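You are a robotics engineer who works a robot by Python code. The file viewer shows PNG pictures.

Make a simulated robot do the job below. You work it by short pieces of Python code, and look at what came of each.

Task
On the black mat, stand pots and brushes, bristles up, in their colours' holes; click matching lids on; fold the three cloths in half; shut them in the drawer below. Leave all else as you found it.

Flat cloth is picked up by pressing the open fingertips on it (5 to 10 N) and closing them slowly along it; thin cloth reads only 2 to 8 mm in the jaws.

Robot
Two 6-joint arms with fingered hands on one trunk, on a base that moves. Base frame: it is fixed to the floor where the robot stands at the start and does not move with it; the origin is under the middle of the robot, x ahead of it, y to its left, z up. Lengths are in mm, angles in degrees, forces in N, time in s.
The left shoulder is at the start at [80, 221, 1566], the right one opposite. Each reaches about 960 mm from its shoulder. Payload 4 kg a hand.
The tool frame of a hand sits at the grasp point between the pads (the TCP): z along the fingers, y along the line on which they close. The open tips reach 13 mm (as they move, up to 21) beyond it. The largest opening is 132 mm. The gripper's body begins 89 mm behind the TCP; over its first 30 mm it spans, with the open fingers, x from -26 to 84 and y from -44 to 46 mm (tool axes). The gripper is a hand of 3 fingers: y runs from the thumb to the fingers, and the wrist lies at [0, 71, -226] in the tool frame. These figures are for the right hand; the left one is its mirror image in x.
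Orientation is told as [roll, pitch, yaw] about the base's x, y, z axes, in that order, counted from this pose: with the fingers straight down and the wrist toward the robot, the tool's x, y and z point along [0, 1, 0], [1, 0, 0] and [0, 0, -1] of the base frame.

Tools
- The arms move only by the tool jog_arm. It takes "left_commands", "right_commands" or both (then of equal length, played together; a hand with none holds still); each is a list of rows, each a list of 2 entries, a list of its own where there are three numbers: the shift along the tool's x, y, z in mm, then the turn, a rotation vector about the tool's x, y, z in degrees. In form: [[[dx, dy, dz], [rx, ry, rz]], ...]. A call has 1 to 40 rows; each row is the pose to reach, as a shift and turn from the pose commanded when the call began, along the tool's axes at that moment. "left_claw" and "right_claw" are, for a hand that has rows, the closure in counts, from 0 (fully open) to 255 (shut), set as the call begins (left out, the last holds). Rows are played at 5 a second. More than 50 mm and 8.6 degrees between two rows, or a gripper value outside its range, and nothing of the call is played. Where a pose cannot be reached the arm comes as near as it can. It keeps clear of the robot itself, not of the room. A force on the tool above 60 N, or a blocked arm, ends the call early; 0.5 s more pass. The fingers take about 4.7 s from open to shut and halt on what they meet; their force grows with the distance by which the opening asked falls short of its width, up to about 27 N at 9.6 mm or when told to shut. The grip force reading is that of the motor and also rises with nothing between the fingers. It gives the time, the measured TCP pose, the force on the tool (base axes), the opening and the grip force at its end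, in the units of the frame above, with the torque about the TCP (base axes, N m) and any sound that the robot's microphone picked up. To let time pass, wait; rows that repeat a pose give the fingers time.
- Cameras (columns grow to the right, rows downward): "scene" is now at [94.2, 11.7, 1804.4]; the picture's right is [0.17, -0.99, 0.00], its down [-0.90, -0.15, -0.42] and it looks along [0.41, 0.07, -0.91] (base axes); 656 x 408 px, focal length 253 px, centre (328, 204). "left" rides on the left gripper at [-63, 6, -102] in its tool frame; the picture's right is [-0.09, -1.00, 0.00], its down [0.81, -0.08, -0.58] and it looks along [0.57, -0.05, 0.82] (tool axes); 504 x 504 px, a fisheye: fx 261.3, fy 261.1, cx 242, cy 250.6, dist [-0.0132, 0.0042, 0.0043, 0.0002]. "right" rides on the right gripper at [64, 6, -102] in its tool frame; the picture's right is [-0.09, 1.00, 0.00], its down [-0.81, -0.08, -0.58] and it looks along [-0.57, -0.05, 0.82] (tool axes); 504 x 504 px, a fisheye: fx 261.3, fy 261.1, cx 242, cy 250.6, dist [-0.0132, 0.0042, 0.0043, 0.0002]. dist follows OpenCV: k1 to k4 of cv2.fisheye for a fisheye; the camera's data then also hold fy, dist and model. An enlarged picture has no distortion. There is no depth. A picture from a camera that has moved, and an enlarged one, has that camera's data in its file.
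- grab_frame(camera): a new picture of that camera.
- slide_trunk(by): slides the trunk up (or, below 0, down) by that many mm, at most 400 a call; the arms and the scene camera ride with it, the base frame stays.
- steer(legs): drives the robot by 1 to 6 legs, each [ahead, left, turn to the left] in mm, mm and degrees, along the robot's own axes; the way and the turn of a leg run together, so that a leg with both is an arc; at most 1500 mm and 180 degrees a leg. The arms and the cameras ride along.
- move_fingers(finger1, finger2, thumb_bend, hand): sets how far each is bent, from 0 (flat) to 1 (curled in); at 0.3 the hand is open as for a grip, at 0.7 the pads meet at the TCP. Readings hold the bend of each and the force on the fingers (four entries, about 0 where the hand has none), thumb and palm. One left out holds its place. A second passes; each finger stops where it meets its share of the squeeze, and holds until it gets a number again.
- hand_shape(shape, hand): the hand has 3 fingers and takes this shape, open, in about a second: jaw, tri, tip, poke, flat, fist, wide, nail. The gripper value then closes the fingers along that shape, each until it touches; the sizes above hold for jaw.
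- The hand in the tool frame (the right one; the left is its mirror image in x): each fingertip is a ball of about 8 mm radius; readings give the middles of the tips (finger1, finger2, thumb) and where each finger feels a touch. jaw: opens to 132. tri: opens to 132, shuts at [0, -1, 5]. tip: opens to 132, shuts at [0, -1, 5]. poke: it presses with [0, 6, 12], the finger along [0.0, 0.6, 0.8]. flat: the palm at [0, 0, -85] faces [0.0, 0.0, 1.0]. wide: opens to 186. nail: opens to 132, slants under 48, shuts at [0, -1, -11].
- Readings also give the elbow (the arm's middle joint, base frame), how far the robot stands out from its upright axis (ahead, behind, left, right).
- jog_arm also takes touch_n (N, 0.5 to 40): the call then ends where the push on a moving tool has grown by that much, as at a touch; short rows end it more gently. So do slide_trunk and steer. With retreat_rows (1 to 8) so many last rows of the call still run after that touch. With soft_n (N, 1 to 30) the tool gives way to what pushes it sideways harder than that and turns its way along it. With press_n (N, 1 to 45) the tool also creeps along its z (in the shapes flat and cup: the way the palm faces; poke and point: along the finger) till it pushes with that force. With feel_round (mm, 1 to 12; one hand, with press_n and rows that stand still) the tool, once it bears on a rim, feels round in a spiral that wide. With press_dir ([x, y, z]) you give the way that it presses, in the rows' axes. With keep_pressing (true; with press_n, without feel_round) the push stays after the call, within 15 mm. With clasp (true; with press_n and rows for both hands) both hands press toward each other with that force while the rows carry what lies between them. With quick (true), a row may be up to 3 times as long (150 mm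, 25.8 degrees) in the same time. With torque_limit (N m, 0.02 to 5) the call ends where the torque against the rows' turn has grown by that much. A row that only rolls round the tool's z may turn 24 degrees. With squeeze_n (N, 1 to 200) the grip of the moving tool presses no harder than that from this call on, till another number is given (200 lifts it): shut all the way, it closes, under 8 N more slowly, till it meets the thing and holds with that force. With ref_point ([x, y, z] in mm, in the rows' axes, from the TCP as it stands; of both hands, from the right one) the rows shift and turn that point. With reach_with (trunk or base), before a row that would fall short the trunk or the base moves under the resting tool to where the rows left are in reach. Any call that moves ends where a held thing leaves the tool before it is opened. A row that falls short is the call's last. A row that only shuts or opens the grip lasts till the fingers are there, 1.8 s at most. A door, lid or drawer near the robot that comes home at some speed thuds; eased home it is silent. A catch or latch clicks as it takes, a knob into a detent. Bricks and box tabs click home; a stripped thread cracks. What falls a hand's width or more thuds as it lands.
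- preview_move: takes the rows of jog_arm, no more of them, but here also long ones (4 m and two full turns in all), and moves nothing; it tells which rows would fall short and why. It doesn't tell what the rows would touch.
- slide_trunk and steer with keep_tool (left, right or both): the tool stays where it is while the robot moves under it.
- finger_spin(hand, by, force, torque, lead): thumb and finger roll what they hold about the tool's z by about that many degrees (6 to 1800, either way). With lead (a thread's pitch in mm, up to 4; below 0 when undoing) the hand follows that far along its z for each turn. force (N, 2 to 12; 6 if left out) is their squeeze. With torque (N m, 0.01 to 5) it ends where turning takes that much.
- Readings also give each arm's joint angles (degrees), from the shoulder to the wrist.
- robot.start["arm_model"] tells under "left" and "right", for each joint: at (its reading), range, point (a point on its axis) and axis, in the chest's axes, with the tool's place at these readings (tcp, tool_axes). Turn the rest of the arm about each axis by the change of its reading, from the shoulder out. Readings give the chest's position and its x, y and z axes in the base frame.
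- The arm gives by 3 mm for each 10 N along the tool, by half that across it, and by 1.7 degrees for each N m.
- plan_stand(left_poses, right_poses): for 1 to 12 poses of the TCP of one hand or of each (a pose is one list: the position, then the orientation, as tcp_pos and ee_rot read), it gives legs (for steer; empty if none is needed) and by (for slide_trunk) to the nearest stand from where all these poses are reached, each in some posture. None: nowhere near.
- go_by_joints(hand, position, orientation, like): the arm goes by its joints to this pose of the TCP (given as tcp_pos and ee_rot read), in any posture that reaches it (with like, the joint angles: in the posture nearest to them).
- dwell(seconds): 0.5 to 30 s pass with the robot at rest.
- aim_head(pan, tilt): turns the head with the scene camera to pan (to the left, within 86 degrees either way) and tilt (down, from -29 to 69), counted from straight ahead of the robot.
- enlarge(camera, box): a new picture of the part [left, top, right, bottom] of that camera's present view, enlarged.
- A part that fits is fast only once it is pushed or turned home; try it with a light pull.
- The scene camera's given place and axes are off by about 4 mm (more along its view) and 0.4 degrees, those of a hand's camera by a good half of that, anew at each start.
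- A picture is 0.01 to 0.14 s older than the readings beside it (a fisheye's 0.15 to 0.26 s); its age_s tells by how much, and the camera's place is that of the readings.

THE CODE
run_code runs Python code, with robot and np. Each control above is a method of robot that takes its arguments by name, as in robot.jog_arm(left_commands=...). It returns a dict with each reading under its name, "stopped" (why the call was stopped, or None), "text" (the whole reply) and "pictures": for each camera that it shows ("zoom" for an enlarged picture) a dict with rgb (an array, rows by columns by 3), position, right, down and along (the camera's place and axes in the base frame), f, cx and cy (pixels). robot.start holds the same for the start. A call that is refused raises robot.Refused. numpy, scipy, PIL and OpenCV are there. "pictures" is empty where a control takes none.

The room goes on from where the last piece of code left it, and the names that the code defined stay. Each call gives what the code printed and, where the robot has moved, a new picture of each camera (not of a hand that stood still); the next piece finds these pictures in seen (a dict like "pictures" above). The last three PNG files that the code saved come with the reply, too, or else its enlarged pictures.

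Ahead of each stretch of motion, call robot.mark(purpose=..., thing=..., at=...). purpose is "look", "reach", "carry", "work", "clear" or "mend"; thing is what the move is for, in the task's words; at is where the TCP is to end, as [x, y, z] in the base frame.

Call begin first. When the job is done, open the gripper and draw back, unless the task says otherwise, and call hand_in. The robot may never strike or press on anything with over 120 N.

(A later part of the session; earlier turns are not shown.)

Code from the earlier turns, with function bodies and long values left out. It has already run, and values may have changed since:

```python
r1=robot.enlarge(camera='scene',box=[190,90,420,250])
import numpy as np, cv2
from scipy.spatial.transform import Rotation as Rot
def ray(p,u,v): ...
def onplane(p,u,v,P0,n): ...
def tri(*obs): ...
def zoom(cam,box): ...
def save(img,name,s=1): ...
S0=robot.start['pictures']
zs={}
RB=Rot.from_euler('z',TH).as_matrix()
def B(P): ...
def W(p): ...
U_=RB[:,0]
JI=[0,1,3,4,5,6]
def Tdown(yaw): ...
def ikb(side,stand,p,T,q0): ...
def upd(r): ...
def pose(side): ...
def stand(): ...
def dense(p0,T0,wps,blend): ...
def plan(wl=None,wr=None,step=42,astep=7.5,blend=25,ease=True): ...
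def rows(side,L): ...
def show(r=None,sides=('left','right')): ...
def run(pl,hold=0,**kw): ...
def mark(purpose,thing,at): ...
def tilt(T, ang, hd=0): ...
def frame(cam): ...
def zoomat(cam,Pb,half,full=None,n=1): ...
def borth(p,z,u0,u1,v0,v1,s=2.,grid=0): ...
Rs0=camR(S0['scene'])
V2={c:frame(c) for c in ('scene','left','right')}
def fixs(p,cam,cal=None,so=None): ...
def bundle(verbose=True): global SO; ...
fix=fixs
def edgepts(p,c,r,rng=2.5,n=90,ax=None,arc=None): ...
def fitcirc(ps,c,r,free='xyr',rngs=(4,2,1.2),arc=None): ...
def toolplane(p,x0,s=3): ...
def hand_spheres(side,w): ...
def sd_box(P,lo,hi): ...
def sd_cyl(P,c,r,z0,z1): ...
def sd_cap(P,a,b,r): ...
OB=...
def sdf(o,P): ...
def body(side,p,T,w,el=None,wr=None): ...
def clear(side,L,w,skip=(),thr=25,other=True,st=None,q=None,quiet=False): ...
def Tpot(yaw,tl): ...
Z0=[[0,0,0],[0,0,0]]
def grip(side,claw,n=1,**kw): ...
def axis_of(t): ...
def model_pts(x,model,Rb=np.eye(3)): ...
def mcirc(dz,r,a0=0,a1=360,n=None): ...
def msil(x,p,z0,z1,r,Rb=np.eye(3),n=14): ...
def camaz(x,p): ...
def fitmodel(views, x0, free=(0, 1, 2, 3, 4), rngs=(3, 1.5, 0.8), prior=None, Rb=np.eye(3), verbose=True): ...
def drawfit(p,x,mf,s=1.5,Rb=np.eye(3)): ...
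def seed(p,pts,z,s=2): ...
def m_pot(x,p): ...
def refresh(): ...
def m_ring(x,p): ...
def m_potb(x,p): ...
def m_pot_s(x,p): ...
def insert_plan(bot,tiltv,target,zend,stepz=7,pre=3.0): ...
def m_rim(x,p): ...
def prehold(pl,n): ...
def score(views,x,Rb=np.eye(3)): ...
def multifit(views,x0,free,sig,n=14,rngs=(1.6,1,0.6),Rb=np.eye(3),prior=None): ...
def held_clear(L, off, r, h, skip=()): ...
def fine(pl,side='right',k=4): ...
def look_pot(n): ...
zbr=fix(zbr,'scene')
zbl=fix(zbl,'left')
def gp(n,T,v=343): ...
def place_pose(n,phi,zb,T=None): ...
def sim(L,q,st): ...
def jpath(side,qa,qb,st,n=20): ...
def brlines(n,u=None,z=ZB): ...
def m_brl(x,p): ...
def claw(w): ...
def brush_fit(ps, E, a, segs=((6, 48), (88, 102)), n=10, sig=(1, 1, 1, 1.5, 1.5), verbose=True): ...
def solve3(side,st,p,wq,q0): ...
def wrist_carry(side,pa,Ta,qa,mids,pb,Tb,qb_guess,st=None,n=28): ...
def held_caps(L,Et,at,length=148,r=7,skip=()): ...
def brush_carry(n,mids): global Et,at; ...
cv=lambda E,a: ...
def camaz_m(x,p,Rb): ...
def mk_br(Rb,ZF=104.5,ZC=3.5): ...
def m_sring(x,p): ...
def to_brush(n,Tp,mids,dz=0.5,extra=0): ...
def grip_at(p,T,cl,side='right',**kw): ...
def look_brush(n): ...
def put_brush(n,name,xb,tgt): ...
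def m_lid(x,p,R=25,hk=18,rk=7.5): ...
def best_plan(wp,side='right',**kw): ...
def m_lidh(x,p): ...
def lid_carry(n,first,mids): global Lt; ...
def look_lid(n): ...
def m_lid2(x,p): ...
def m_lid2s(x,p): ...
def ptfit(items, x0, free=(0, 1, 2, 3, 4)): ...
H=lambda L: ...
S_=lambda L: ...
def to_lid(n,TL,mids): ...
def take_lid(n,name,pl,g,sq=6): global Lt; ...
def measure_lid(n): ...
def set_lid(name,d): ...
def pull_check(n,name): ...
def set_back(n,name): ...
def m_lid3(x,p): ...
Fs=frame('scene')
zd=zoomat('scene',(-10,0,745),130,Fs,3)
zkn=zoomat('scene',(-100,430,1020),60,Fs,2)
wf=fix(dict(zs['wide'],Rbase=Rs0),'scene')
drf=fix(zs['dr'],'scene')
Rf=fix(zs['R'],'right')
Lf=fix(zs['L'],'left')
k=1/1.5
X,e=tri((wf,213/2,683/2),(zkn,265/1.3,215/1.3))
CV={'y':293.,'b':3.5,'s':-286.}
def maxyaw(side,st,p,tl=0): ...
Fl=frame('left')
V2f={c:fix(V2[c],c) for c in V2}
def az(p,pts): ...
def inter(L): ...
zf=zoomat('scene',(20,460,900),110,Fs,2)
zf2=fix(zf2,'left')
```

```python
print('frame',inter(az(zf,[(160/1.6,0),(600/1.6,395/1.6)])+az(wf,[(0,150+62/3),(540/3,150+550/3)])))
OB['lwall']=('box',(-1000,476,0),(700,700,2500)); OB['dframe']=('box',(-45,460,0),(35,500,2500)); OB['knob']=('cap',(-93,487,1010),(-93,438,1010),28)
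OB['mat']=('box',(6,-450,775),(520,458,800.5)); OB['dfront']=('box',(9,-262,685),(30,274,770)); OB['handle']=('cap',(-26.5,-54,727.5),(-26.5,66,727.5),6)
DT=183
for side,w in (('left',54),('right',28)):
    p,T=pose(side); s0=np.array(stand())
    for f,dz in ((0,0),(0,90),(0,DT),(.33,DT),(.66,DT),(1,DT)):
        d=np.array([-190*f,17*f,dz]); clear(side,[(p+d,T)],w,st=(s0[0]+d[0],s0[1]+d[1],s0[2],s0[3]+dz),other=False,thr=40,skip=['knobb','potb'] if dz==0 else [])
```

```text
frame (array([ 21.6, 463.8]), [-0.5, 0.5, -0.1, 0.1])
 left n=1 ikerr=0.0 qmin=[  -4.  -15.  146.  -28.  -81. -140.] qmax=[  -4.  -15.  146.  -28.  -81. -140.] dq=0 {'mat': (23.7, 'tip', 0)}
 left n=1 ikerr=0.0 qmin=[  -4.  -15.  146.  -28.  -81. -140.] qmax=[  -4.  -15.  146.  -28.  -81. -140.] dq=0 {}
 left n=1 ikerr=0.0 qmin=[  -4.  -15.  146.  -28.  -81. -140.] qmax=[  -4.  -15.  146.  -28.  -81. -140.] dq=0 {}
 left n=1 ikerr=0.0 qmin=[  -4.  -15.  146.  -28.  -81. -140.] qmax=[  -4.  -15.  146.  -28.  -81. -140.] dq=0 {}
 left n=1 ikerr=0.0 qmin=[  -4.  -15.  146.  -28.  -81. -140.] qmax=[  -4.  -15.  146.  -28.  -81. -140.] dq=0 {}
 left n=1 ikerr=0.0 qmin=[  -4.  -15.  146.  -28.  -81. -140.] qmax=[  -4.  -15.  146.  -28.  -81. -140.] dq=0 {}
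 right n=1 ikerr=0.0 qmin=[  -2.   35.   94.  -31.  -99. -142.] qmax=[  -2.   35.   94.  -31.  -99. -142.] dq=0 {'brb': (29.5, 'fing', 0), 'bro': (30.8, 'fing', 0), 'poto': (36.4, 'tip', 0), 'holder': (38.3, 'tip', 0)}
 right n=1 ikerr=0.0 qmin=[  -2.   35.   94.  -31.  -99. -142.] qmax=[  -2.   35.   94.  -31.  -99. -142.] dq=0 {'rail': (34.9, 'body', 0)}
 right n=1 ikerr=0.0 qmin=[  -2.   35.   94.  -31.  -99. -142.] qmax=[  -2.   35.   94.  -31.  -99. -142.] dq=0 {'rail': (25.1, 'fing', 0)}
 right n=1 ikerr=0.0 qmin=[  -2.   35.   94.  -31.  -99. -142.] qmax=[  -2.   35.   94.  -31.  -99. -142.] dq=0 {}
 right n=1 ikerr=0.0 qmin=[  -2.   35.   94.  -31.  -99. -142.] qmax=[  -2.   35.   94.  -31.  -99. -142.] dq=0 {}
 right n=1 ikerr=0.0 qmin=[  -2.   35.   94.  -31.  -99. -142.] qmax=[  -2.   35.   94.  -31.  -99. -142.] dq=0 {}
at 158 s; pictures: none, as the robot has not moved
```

```python
mark('clear','blue lid',pose('right')[0]+[0,0,DT])
r=upd(robot.slide_trunk(by=DT)); show(r)
mark('reach','blue cloth',pose('right')[0]+[-190,17,0])
r=upd(robot.steer(legs=[[-190,19,0]])); show(r)
```

```text
t 160.5 stopped None stand [-280.3   72.8    0.3 1400.9]
 left: p=[ 144.3  327.4 1030.7] rpy=[  13.    15.2 -137.9] F=[-0.6  1.1 -1.2] M=[-0.13 -0.18 -0.07] w=53.8 gf=0.1 ff=[0.0, 0.1, 0.1, 0.0, 0.1, 0.0] q=[  -3.8  -15.6  146.5  -27.9  -80.5 -139.8]
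 right: p=[ 379.2 -186.4 1071.9] rpy=[  0.2   0.3 130.2] F=[ 0.  -0.3  0. ] M=[0.06 0.01 0.  ] w=27.1 gf=0.1 ff=[0.1, 0.0, 0.0, 0.0, 0.0, 0.1] q=[  -1.4   34.4   94.6  -31.   -99.6 -141.9]
  | stops so far: 1
t 162.9 stopped None stand [-466.    92.1    0.2 1400.6]
 left: p=[ -41.3  345.4 1031.3] rpy=[  13.    15.2 -138. ] F=[-0.6  0.5 -0.6] M=[-0.06 -0.14 -0.03] w=53.8 gf=0.0 ff=[0.0, 0.1, 0.0, 0.0, 0.1, 0.1] q=[  -3.9  -15.5  146.7  -28.   -80.7 -139.8]
 right: p=[ 192.9 -167.9 1072.1] rpy=[  0.2   0.3 130.1] F=[ 0.1  0.1 -0.1] M=[ 0.    0.01 -0.01] w=27.1 gf=0.0 ff=[0.1, 0.0, 0.0, 0.0, 0.0, 0.1] q=[  -1.5   34.5   94.7  -31.   -99.7 -141.9]
  | stops so far: 1
at 163 s; pictures: scene, right, left
```

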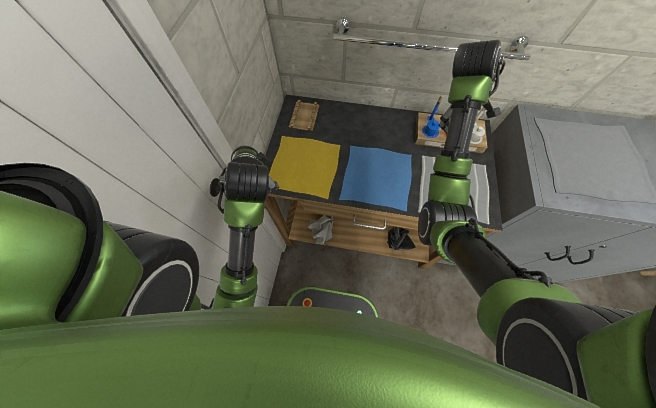

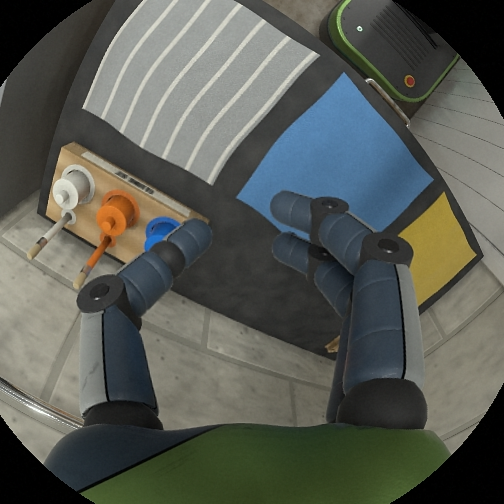

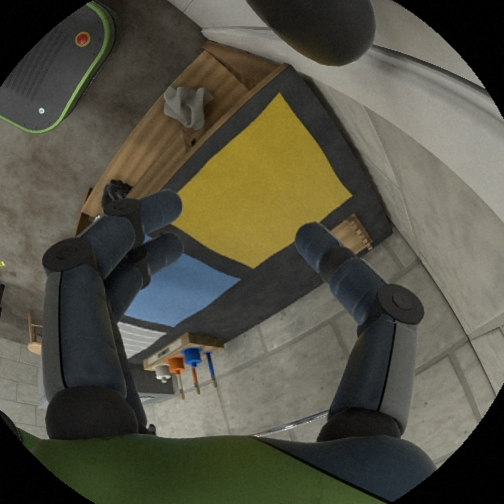

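```python
def Tc(side,yaw,tl): return tilt(Tdown(yaw if side=='right' else -yaw),tl)
def fold_wps(pL,pR,yL,yR,dv=0,u_end=60,ztop=932,zend=827,tl_end=33,du_top=26):
    out={}
    for side,p,y in (('left',pL,yL),('right',pR,yR)):
        up=[(p+[2,0,25],Tc(side,y,-1)),(np.array([p[0]+du_top,p[1]+dv,ztop]),Tc(side,y,0))]
        dn=[(np.array([p[0]-156+u_end,p[1]+dv,zend]),Tc(side,y,tl_end))]
        out[side]=(up,dn)
    return out
def seq(side,p0,T0,wps,n=6):
    ps,qs=dense(p0,T0,wps,0); idx=np.linspace(0,len(ps)-1,n*len(wps)).astype(int); return [(ps[i],Rot.from_quat(qs[i]).as_matrix()) for i in idx]
def pair_clear(LL,LR,w,st=None):
    st=st or stand(); q={'left':np.array([0,20,0,80,-10,-70,-150.]),'right':np.array([0,20,0,80,-10,-70,-150.])}; m=(1e9,)
    for i,(a,b) in enumerate(zip(LL,LR)):
        Bd={}
        for side,(p,T) in (('left',a),('right',b)):
            q[side],e,el,wr=ikb(side,st,p,T,q[side]); Bd[side]=body(side,p,T,w,el,wr)
        D=np.linalg.norm(Bd['left'][0][:,None]-Bd['right'][0][None],axis=2)-Bd['left'][1][:,None]-Bd['right'][1][None]; j=np.unravel_index(D.argmin(),D.shape)
        if D.min()<m[0]: m=(round(D.min(),1),Bd['left'][2][j[0]],Bd['right'][2][j[1]],i)
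    print(' pair',m)
def sim_fold(pL,pR,yL,yR,st=None,**kw):
    Wp=fold_wps(pL,pR,yL,yR,**kw); Ls={}
    for side,p,y in (('left',pL,yL),('right',pR,yR)):
        Ls[side]=seq(side,p,Tc(side,y,-1),Wp[side][0]+Wp[side][1])
        clear(side,Ls[side],30,skip=['mat'],other=False,st=st,q=np.array([0,20,0,80,-10,-60,-150.]),thr=30)
    pair_clear(Ls['left'],Ls['right'],30,st)
pL=np.array([156.5,89.5,817]); pR=np.array([154.5,-82.5,817])
sim_fold(pL,pR,175,167)
print('yellow'); sim_fold(np.array([156.5,373,817]),np.array([154.5,211,817]),157,178,dv=-20)
print('striped'); sim_fold(np.array([156.5,-200,817]),np.array([154.5,-372,817]),175,164,st=(-466,-170,0.2,1400.6))
pl=plan(wl=[(pL+[-50,60,110],Tc('left',165,8)),(pL+[0,0,30],Tc('left',175,-1)),(pL+[0,0,3],Tc('left',175,-1))],wr=[(pR+[0,-10,80],Tc('right',160,-1)),(pR+[0,0,30],Tc('right',167,-1)),(pR+[0,0,3],Tc('right',167,-1))],blend=15)
for s in pl: clear(s,pl[s],44,other=False,thr=30)
pair_clear(pl['left'],pl['right'],44); print(robot.preview_move(**{s+'_commands':rows(s,L) for s,L in pl.items()})['text'])
```

```text
left n=18 ikerr=0.0 qmin=[ -41.   -4.   67.  -67.  -72. -150.] qmax=[ -25.   29.   94.  -19.  -46. -102.] dq=9 {}
 right n=18 ikerr=0.0 qmin=[ -13.  -16.   80.  -53.  -74. -161.] qmax=[  -7.   21.  106.  -13.  -26. -116.] dq=13 {}
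 pair (np.float64(21.8), 'wrist', 'wrist', 0)
yellow
 left n=18 ikerr=0.0 qmin=[   1.  -16.   79.  -36.  -74. -159.] qmax=[   4.   22.  106.  -14.  -21. -129.] dq=9 {'knob': (21.0, 'wrist', 16), 'lwall': (22.8, 'cam', 1), 'dframe': (26.8, 'cam', 17)}
 right n=18 ikerr=0.0 qmin=[ -51.    6.   48.  -71.  -69. -143.] qmax=[-33.  36.  83. -23. -53. -99.] dq=7 {}
 pair (np.float64(3.9), 'wrist', 'wrist', 13)
striped
 left n=18 ikerr=0.0 qmin=[ -44.   -1.   63.  -68.  -72. -147.] qmax=[ -27.   31.   91.  -21.  -49. -100.] dq=8 {}
 right n=18 ikerr=0.0 qmin=[  -8.  -17.   80.  -49.  -74. -160.] qmax=[  -4.   21.  106.  -14.  -24. -119.] dq=12 {}
 pair (np.float64(18.2), 'wrist', 'wrist', 0)
 left n=11 ikerr=0.0 qmin=[ -26.  -13.   67.  -30.  -81. -145.] qmax=[  -7.   24.  143.  -21.  -59. -139.] dq=12 {'mat': (6.0, 'tip', 10)}
 right n=11 ikerr=0.0 qmin=[  -7.   16.   80.  -30.  -98. -157.] qmax=[  -2.   33.   95.  -15.  -60. -142.] dq=5 {'mat': (6.0, 'tip', 10)}
 pair (np.float64(21.8), 'wrist', 'wrist', 10)
every row is in reach
left fingertips at the last pose, as now bent (base frame): [[635.0, 325.0, 816.0], [642.0, 302.0, 816.0], [706.0, 334.0, 816.0]]
right fingertips at the last pose, as now bent (base frame): [[684.0, 143.0, 816.0], [685.0, 167.0, 815.0], [730.0, 155.0, 816.0]]
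at 163 s; pictures: scene
```

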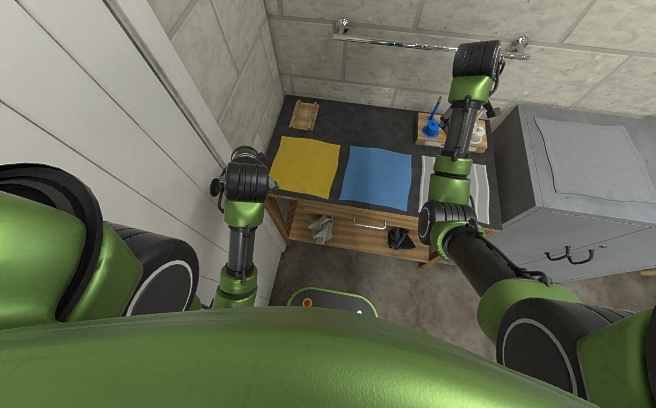

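```python
YL,YR=175,169
pl=plan(wl=[(pL+[-50,60,110],Tc('left',165,8)),(pL+[0,0,30],Tc('left',YL,-1)),(pL+[0,0,3],Tc('left',YL,-1))],wr=[(pR+[0,-10,80],Tc('right',160,-1)),(pR+[0,0,30],Tc('right',YR,-1)),(pR+[0,0,3],Tc('right',YR,-1))],blend=15)
def soften(pl): return {s:L[:-1]+[((L[-2][0]+2*L[-1][0])/3,L[-1][1]),L[-1]] for s,L in pl.items()}
mark('reach','blue cloth',pR)
r=run(soften(pl),left_claw=claw(44),right_claw=claw(44),squeeze_n=200)
def both(rl,rr,**kw):
    r=upd(robot.jog_arm(left_commands=rl,right_commands=rr,**kw)); show(r); return r
def press_on(pL,pR,n=5,f=7):
    out=[]
    for side,p in (('left',pL),('right',pR)):
        p0,T0=pose(side); out.append(rows(side,[(np.r_[p[:2],p0[2]],T0)])*n)
    return both(*out,press_n=f)
r=press_on(pL,pR)
```

```text
t 166.3 stopped None stand [-466.1   91.4    0.2 1400.6]
 left: p=[155.5  89.2 820.1] rpy=[  -0.1   -0.8 -174.8] F=[0.3 0.3 1. ] M=[-0.04  0.07  0.02] w=42.9 gf=0.0 ff=[0.1, 0.0, 0.1, 0.0, 0.0, 0.0] q=[ -26.    23.8   68.5  -22.4  -59.2 -143.2]
 right: p=[153.9 -82.9 820.3] rpy=[  0.2  -0.7 169. ] F=[ 0.2 -0.7  0.1] M=[0.12 0.04 0.03] w=42.9 gf=0.0 ff=[0.0, 0.0, 0.1, 0.0, 0.0, 0.0] q=[  -7.    14.9   81.5  -13.6  -59.1 -158.9]
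  | left joints allow a turn about the tool's z of: [20.0, -90.0]
  | right joints allow a turn about the tool's z of: [140.0, -10.0]
  | stops so far: 1
t 167.6 stopped None stand [-468.1   91.9    0.2 1400.9]
 left: p=[156.9  90.8 814.6] rpy=[  -0.1   -0.7 -174.8] F=[-0.4  0.9  6.4] M=[-0.03  0.12  0.02] w=43.6 gf=0.1 ff=[0.1, 0.0, 0.0, 0.1, 0.0, 0.0] q=[ -25.8   24.1   66.8  -22.6  -57.8 -142.8]
 right: p=[154.6 -81.6 815.2] rpy=[  0.2  -0.5 169.1] F=[-0.8 -0.   7.3] M=[ 0.03 -0.03  0.03] w=43.6 gf=0.0 ff=[0.1, 0.1, 0.0, 0.1, 1.6, 0.1] q=[  -7.    15.2   80.1  -13.7  -57.9 -158.5]
  | right_touch: [-, -, [-2.4, -33.9, 15.1]]
  | left joints allow a turn about the tool's z of: [20.0, -80.0]
  | right joints allow a turn about the tool's z of: [330.0, -10.0]
  | stops so far: 1
at 168 s; pictures: scene, right, left
```

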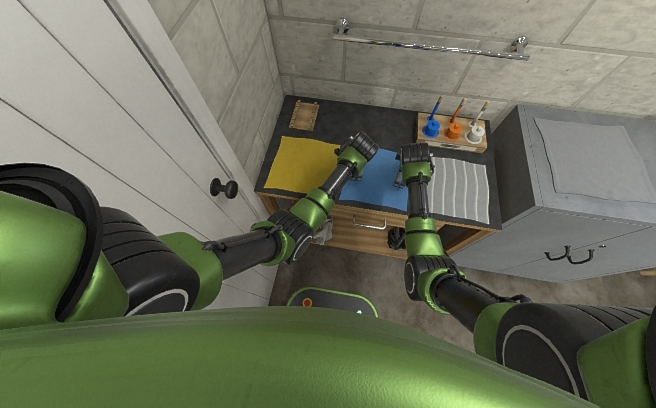

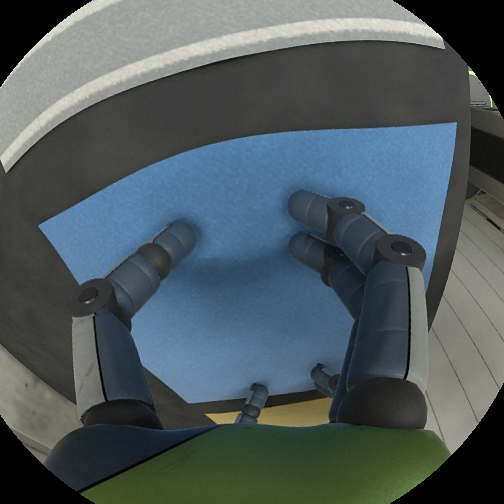

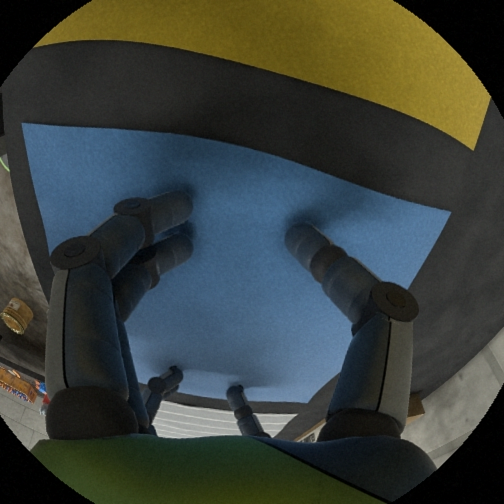

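```python
mark('work','blue cloth',pose('right')[0])
r=both([Z0]*10,[Z0]*10,press_n=7,left_claw=255,right_claw=255)
print(r['left_fingertips'],r['right_fingertips'])
def handzooms(name='a.png',half=110):
    ims=[]
    for s in ('left','right'):
        F=frame(s); z=zoomat(s,pose(s)[0],half,F,1); ims.append(cv2.resize(z['rgb'],None,fx=1.5,fy=1.5,interpolation=cv2.INTER_CUBIC))
    save(np.hstack(ims),name)
handzooms()
```

```text
t 172.8 stopped None stand [-468.1   91.7    0.2 1400.7]
 left: p=[156.8  89.4 813.4] rpy=[   0.1   -0.7 -174.8] F=[-0.7 -0.7  7.2] M=[-0.13  0.07 -0.03] w=7.9 gf=26.7 ff=[0.0, 0.0, 0.1, 0.0, 0.1, 0.0] q=[ -25.8   24.1   66.6  -22.5  -57.6 -142.7]
 right: p=[154.  -80.9 813.8] rpy=[  0.3  -0.6 169. ] F=[-0.7  0.6  5.8] M=[0.02 0.09 0.03] w=4.6 gf=27.3 ff=[0.0, 0.0, 0.1, 0.1, 0.0, 0.1] q=[  -7.2   15.2   79.8  -14.   -57.9 -158.2]
  | left joints allow a turn about the tool's z of: [20.0, -80.0]
  | right joints allow a turn about the tool's z of: [330.0, -10.0]
  | stops so far: 1
[[-11.8, 5.9, 0.5], [11.4, 1.1, 2.7], [-0.6, -5.3, -0.3]] [[11.9, 10.3, 3.6], [-11.9, 13.5, 1.3], [-0.2, -0.8, 2.2]]
at 173 s; pictures: scene, right, left, a.png
```

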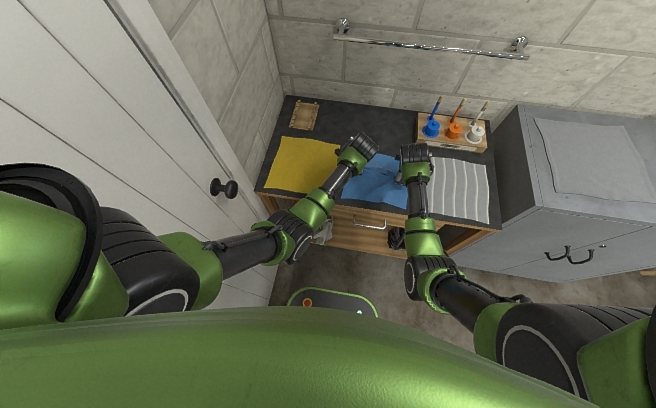

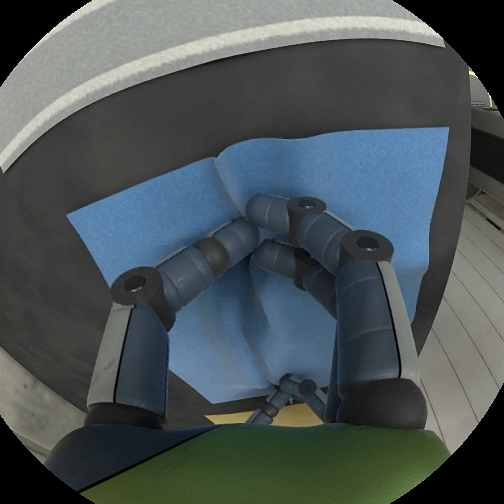

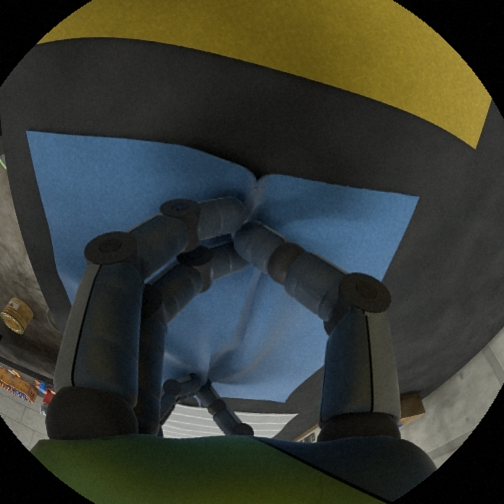

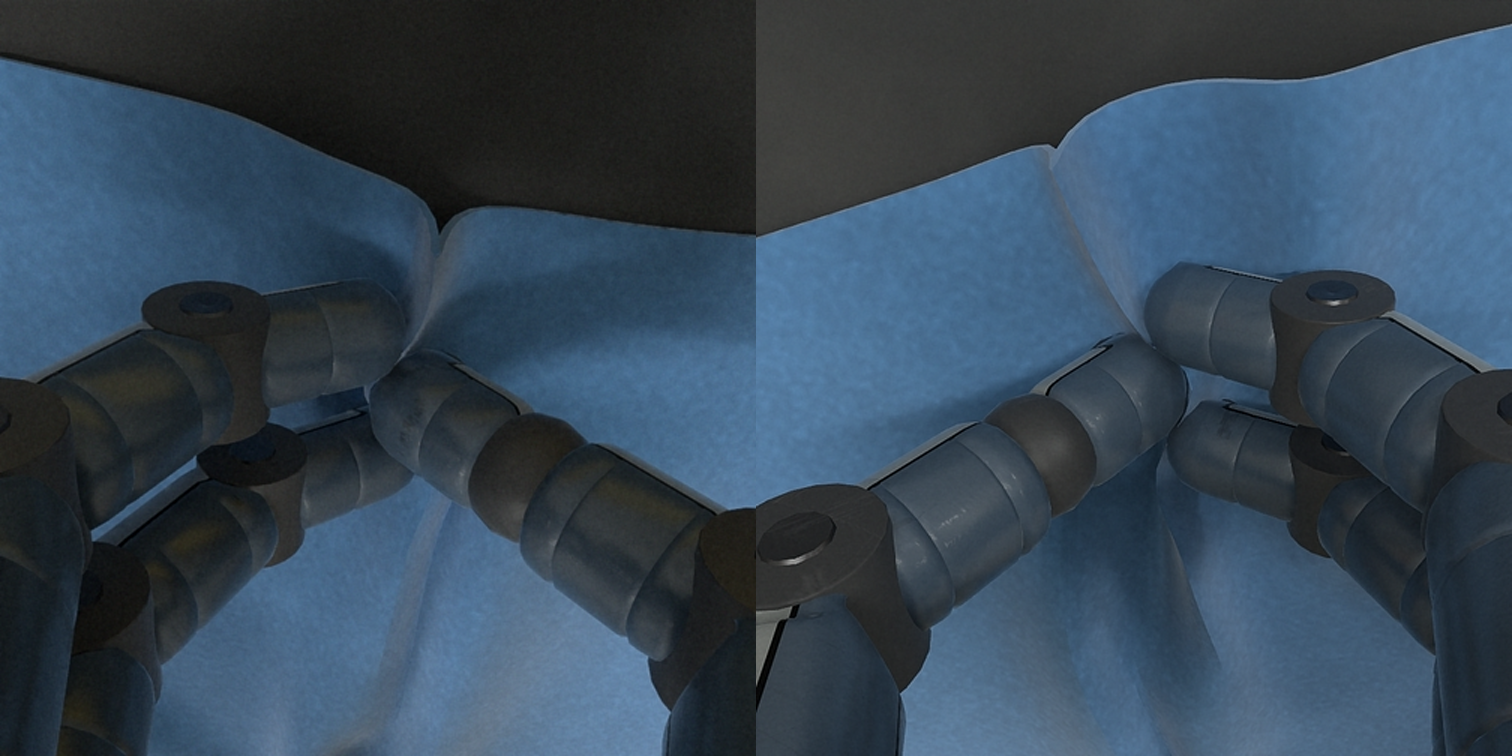

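```python
Fl=frame('left'); Fr=frame('right')
save(np.hstack([borth(Fl,802,0,310,-20,160,2.5,20),borth(Fr,802,0,310,-160,20,2.5,20)]),'b.png')
def both_to(wl,wr,hold=0,step=30,blend=12,ease=True,**kw):
    pl=plan(wl=wl,wr=wr,step=step,blend=blend,ease=ease); return run(pl,hold=hold,**kw)
mark('work','blue cloth',pR+[4,0,40])
r=both_to([(pL+[4,0,40],None)],[(pR+[4,0,40],None)],step=10)
handzooms()
```

```text
t 174.6 stopped None stand [-466.    91.5    0.2 1400.6]
 left: p=[160.9  90.4 853.5] rpy=[   0.    -0.8 -174.8] F=[ 0.4 -3.2 -0.3] M=[ 0.03  0.11 -0.02] w=6.6 gf=27.4 ff=[0.0, 0.0, 0.0, 0.0, 0.1, 0.1] q=[ -25.6   24.3   73.2  -21.   -63.9 -145.8]
 right: p=[159.  -82.9 854.4] rpy=[  0.2  -0.6 169.1] F=[ 0.6  2.3 -0.4] M=[0.14 0.06 0.02] w=4.0 gf=27.3 ff=[0.0, 0.1, 0.0, 0.0, 0.0, 0.0] q=[  -6.9   15.9   85.8  -12.9  -64.1 -160.3]
  | left joints allow a turn about the tool's z of: [20.0, -100.0]
  | right joints allow a turn about the tool's z of: [110.0, -10.0]
  | stops so far: 1
at 176 s; pictures: scene, right, left, b.png, a.png
```

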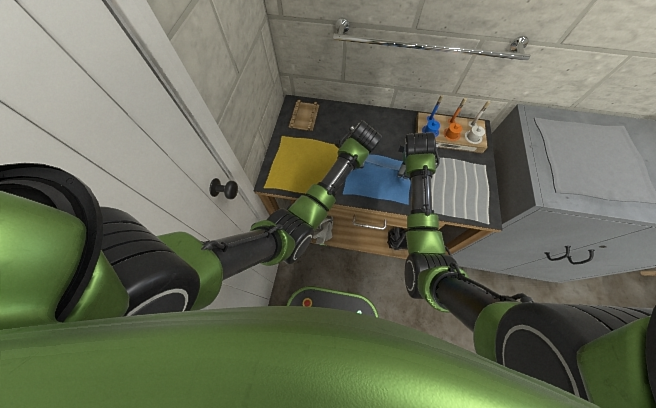

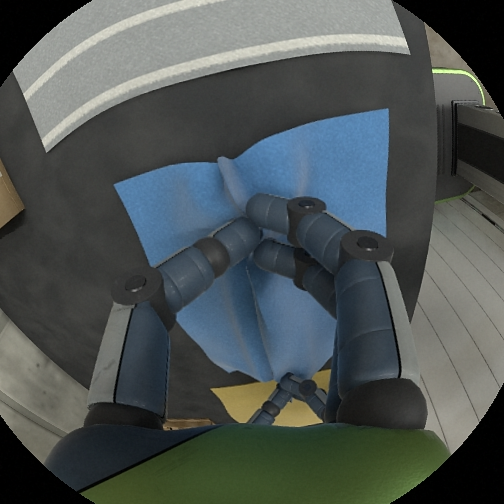

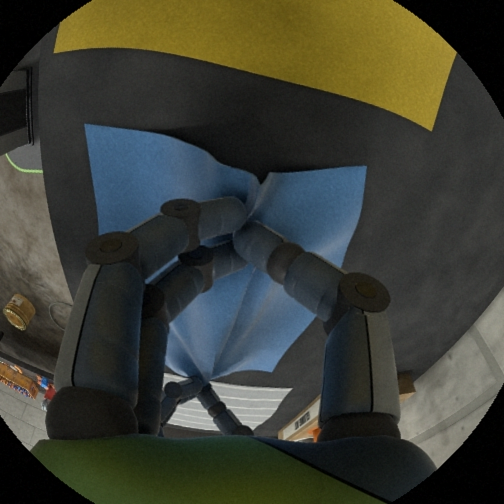

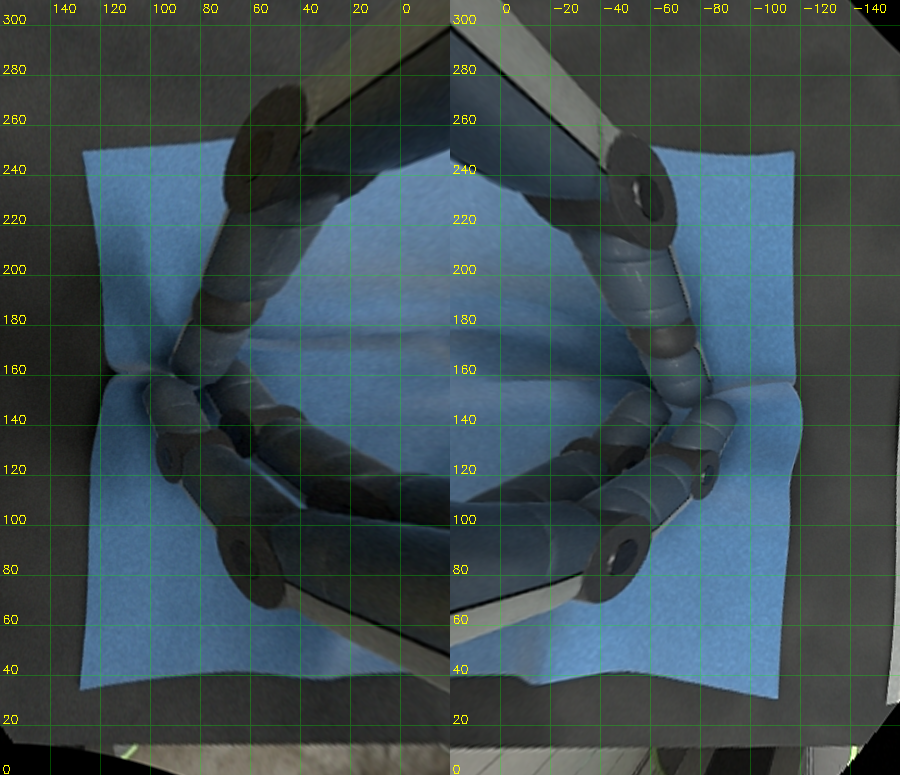

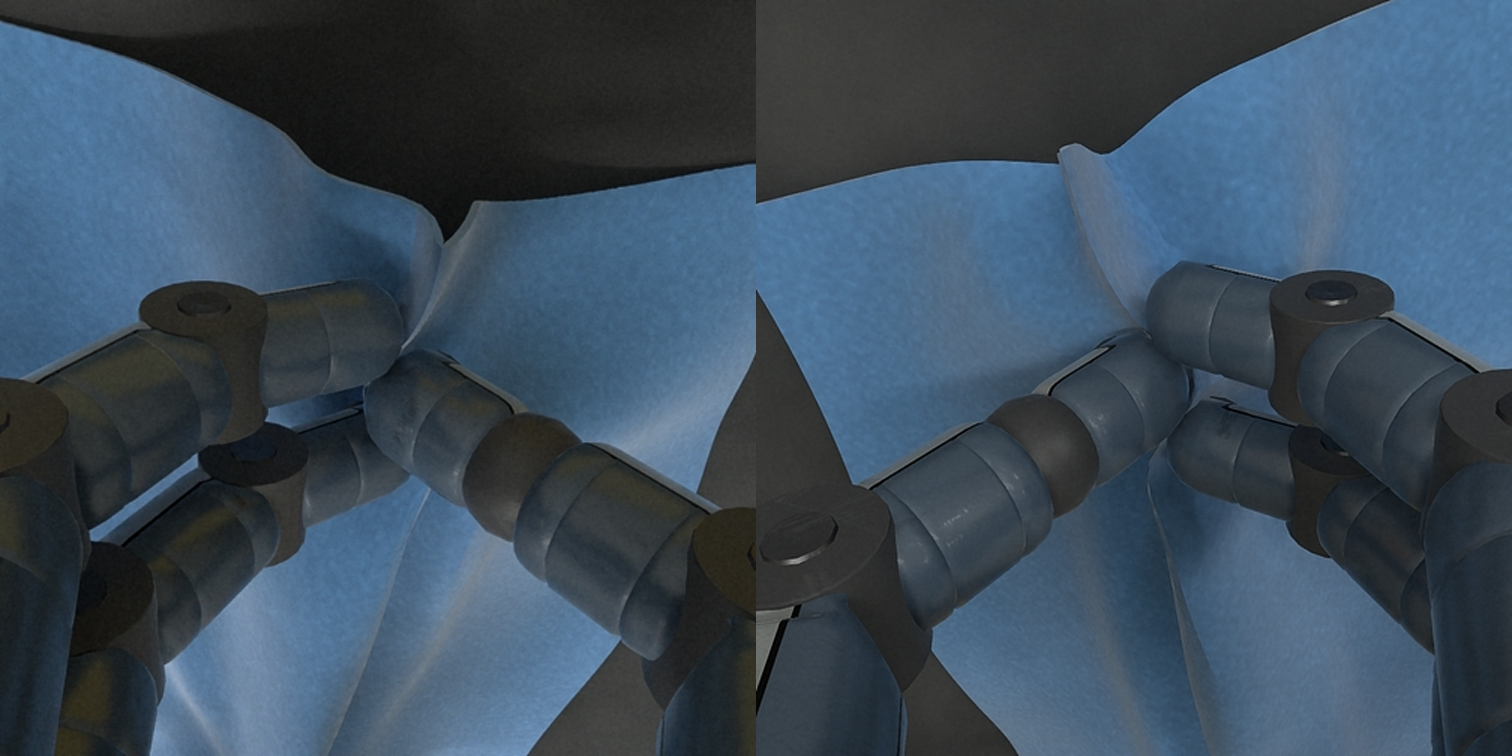

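```python
tL=np.array([48,88,948.]); tR=np.array([47,-80.5,948.])
pl=plan(wl=[(tL,Tc('left',YL,0))],wr=[(tR,Tc('right',YR-2,0))],step=22)
for s in pl: clear(s,pl[s],5,other=False)
mark('work','blue cloth',tR)
r=run(pl,hold=1)
Fs=frame('scene'); save(zoomat('scene',(60,0,860),70,Fs,2),'b.png',1.5)
```

```text
left n=8 ikerr=0.0 qmin=[ -32.   12.   76.  -23.  -85. -148.] qmax=[ -26.   23.  107.  -21.  -66. -146.] dq=6 {}
 right n=8 ikerr=0.0 qmin=[ -10.    3.   88.  -15.  -84. -160.] qmax=[  -7.   15.  118.  -13.  -66. -160.] dq=5 {}
t 179.2 stopped None stand [-466.9   91.5    0.2 1400.6]
 left: p=[ 48.5  88.7 948. ] rpy=[  -0.2   -0.2 -175.2] F=[ 1.  -0.3  0.3] M=[-0.1   0.2  -0.02] w=6.3 gf=26.7 ff=[0.0, 0.0, 0.0, 0.0, 0.0, 0.0] q=[ -32.4   12.2  106.8  -22.9  -85.7 -148.3]
 right: p=[ 47.6 -80.8 947.5] rpy=[ -0.1  -0.2 166.9] F=[ 0.4  0.8 -0.4] M=[0.08 0.02 0.02] w=4.0 gf=26.1 ff=[0.1, 0.0, 0.1, 0.0, 0.0, 0.0] q=[  -9.6    3.4  118.   -14.5  -84.  -160.4]
  | left joints allow a turn about the tool's z of: [20.0, -60.0]
  | right joints allow a turn about the tool's z of: [60.0, -10.0]
  | stops so far: 1
at 181 s; pictures: scene, right, left, b.png
```

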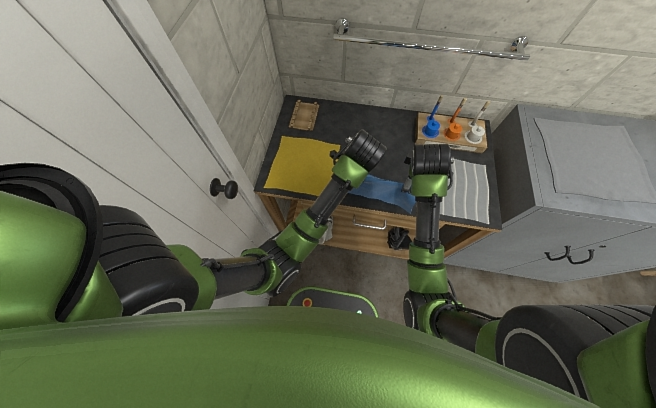

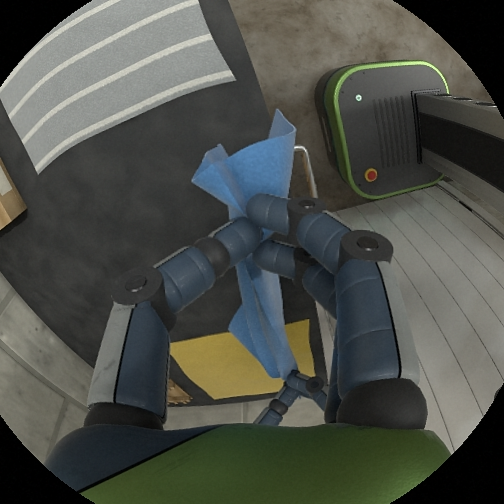

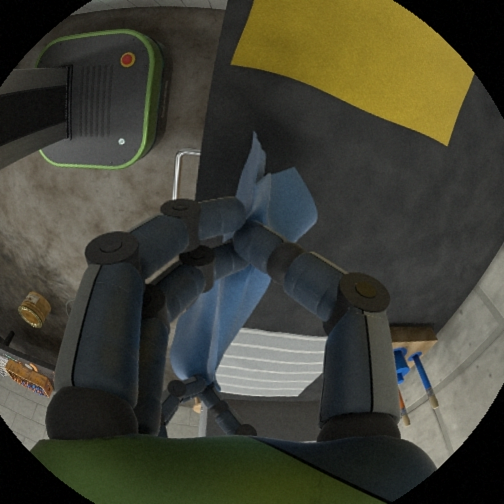

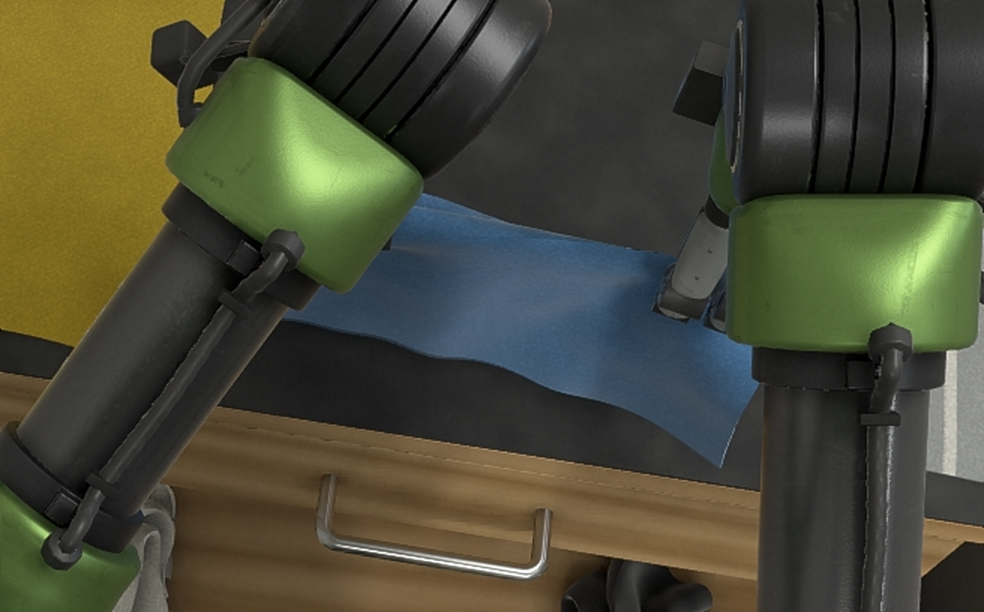

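```python
Fl=frame('left'); Fr=frame('right')
za=zoomat('left',(50,20,860),150,Fl,2); zb=zoomat('right',(50,-20,860),150,Fr,2)
save(np.hstack([za['rgb'],zb['rgb']]),'a.png',1.7)
```

```text
at 181 s; pictures: a.png
```

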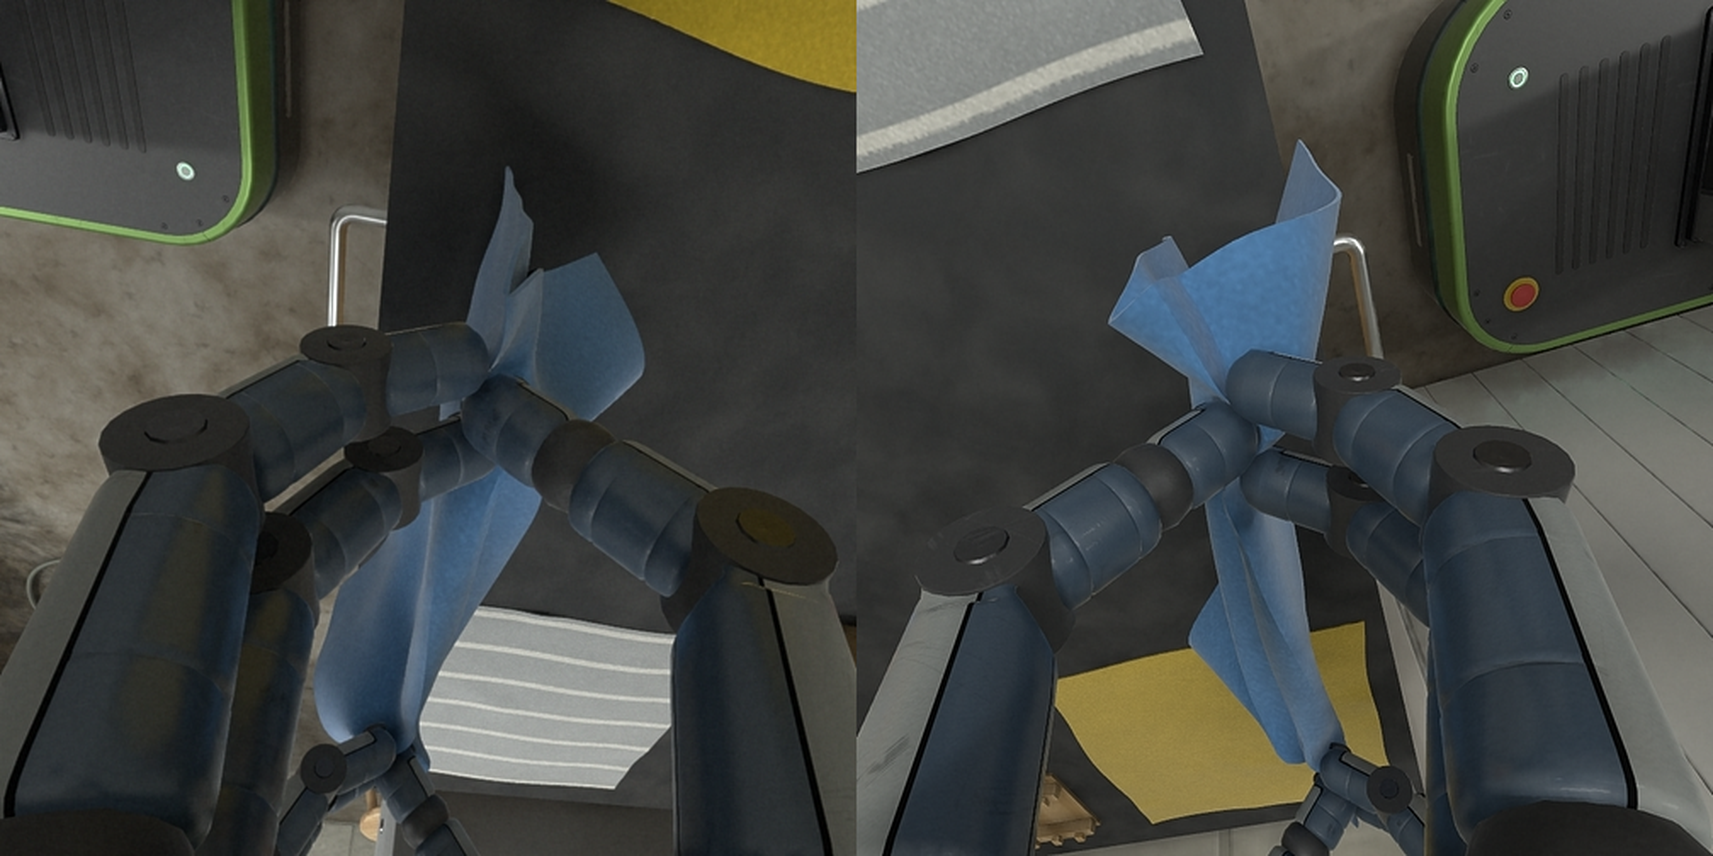

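```python
def lay(du1,z1,du2,z2,step=18,dvs=(0,0)):
    (a,Ta),(b,Tb)=pose('left'),pose('right')
    wl=[(np.array([a[0]+du1,a[1],z1]),None),(np.array([a[0]+du2,a[1]+dvs[0],z2]),None)]; wr=[(np.array([b[0]+du1,b[1],z1]),None),(np.array([b[0]+du2,b[1]+dvs[1],z2]),None)]
    pl=plan(wl=wl,wr=wr,step=step,blend=20); return pl
pl=lay(36,900,165,824)
for s in pl: clear(s,pl[s],5,other=False)
mark('work','blue cloth',pl['right'][-1][0])
r=run(pl,hold=1)
Fl=frame('left'); Fr=frame('right')
save(np.hstack([borth(Fl,805,0,310,-20,160,2.5,20),borth(Fr,805,0,310,-160,20,2.5,20)]),'b.png')
```

```text
left n=13 ikerr=0.0 qmin=[ -32.   12.   51.  -23.  -84. -148.] qmax=[ -23.   34.  105.  -21.  -52. -143.] dq=6 {'mat': (10.5, 'tip', 12)}
 right n=13 ikerr=0.0 qmin=[ -10.    4.   66.  -16.  -82. -160.] qmax=[  -7.   25.  116.  -14.  -55. -155.] dq=5 {'mat': (10.5, 'tip', 12)}
t 183.6 stopped None stand [-465.5   91.5    0.2 1400.6]
 left: p=[212.9  88.  824.4] rpy=[  -0.2   -0.3 -175.2] F=[-0.5 -1.   0.5] M=[-0.03 -0.05 -0.01] w=6.3 gf=26.8 ff=[0.0, 0.0, 0.1, 0.0, 0.1, 0.0] q=[ -23.8   33.8   52.8  -22.7  -52.6 -143.4]
 right: p=[212.  -80.8 823.9] rpy=[ -0.1  -0.3 166.9] F=[ 0.2  1.2 -0.2] M=[-0.01  0.05  0.01] w=4.0 gf=27.1 ff=[0.1, 0.1, 0.0, 0.0, 0.0, 0.1] q=[  -6.6   24.6   67.8  -15.4  -55.2 -155.5]
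  | left joints allow a turn about the tool's z of: [20.0, -50.0]
  | right joints allow a turn about the tool's z of: [90.0, -10.0]
  | stops so far: 1
at 184 s; pictures: scene, right, left, b.png
```

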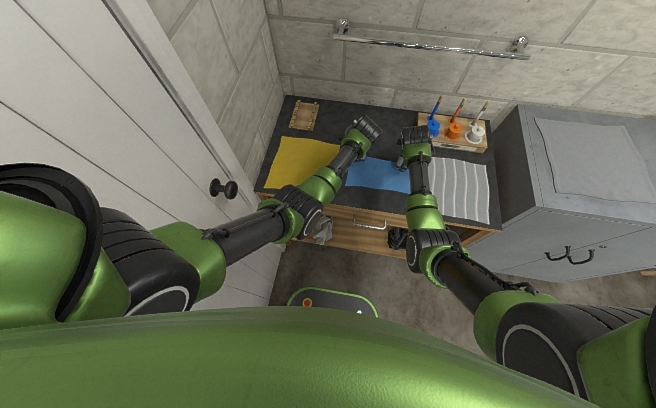

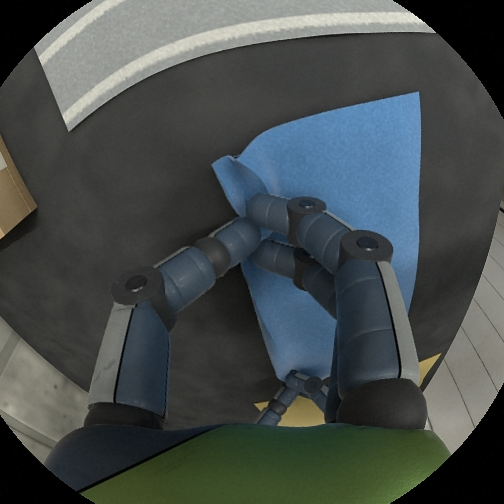

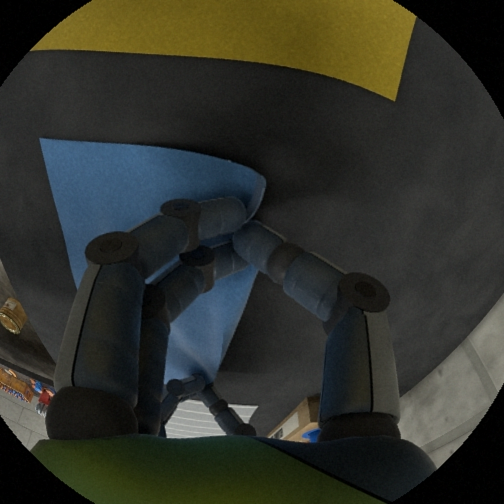

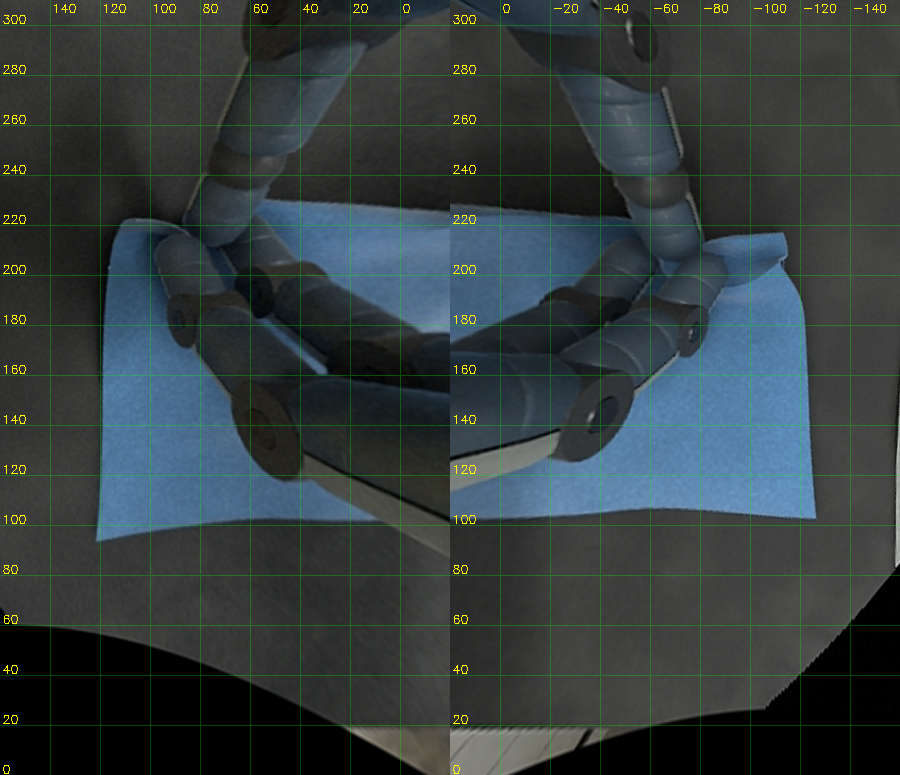

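```python
mark('clear','blue cloth',pose('right')[0])
r=both([Z0],[Z0],left_claw=claw(26),right_claw=claw(26))
Fl=frame('left'); Fr=frame('right')
save(np.hstack([borth(Fl,805,0,310,-20,160,2.5,20),borth(Fr,805,0,310,-160,20,2.5,20)]),'b.png'); handzooms()
```

```text
t 184.8 stopped None stand [-465.5   91.5    0.2 1400.6]
 left: p=[213.   88.4 824.4] rpy=[  -0.3   -0.3 -175.2] F=[-0.4 -0.1  0.3] M=[ 0.03 -0.07  0.01] w=27.1 gf=0.1 ff=[0.0, 0.0, 0.0, 0.0, 0.0, 0.0] q=[ -23.8   33.8   52.9  -22.7  -52.6 -143.4]
 right: p=[212.1 -81.2 823.9] rpy=[  0.   -0.3 166.9] F=[ 0.2 -0.1  0. ] M=[0.04 0.02 0.02] w=26.7 gf=0.0 ff=[0.1, 0.0, 0.0, 0.0, 0.1, 0.1] q=[  -6.6   24.6   67.9  -15.4  -55.2 -155.5]
  | left joints allow a turn about the tool's z of: [20.0, -50.0]
  | right joints allow a turn about the tool's z of: [90.0, -10.0]
  | stops so far: 1
at 185 s; pictures: scene, right, left, b.png, a.png
```

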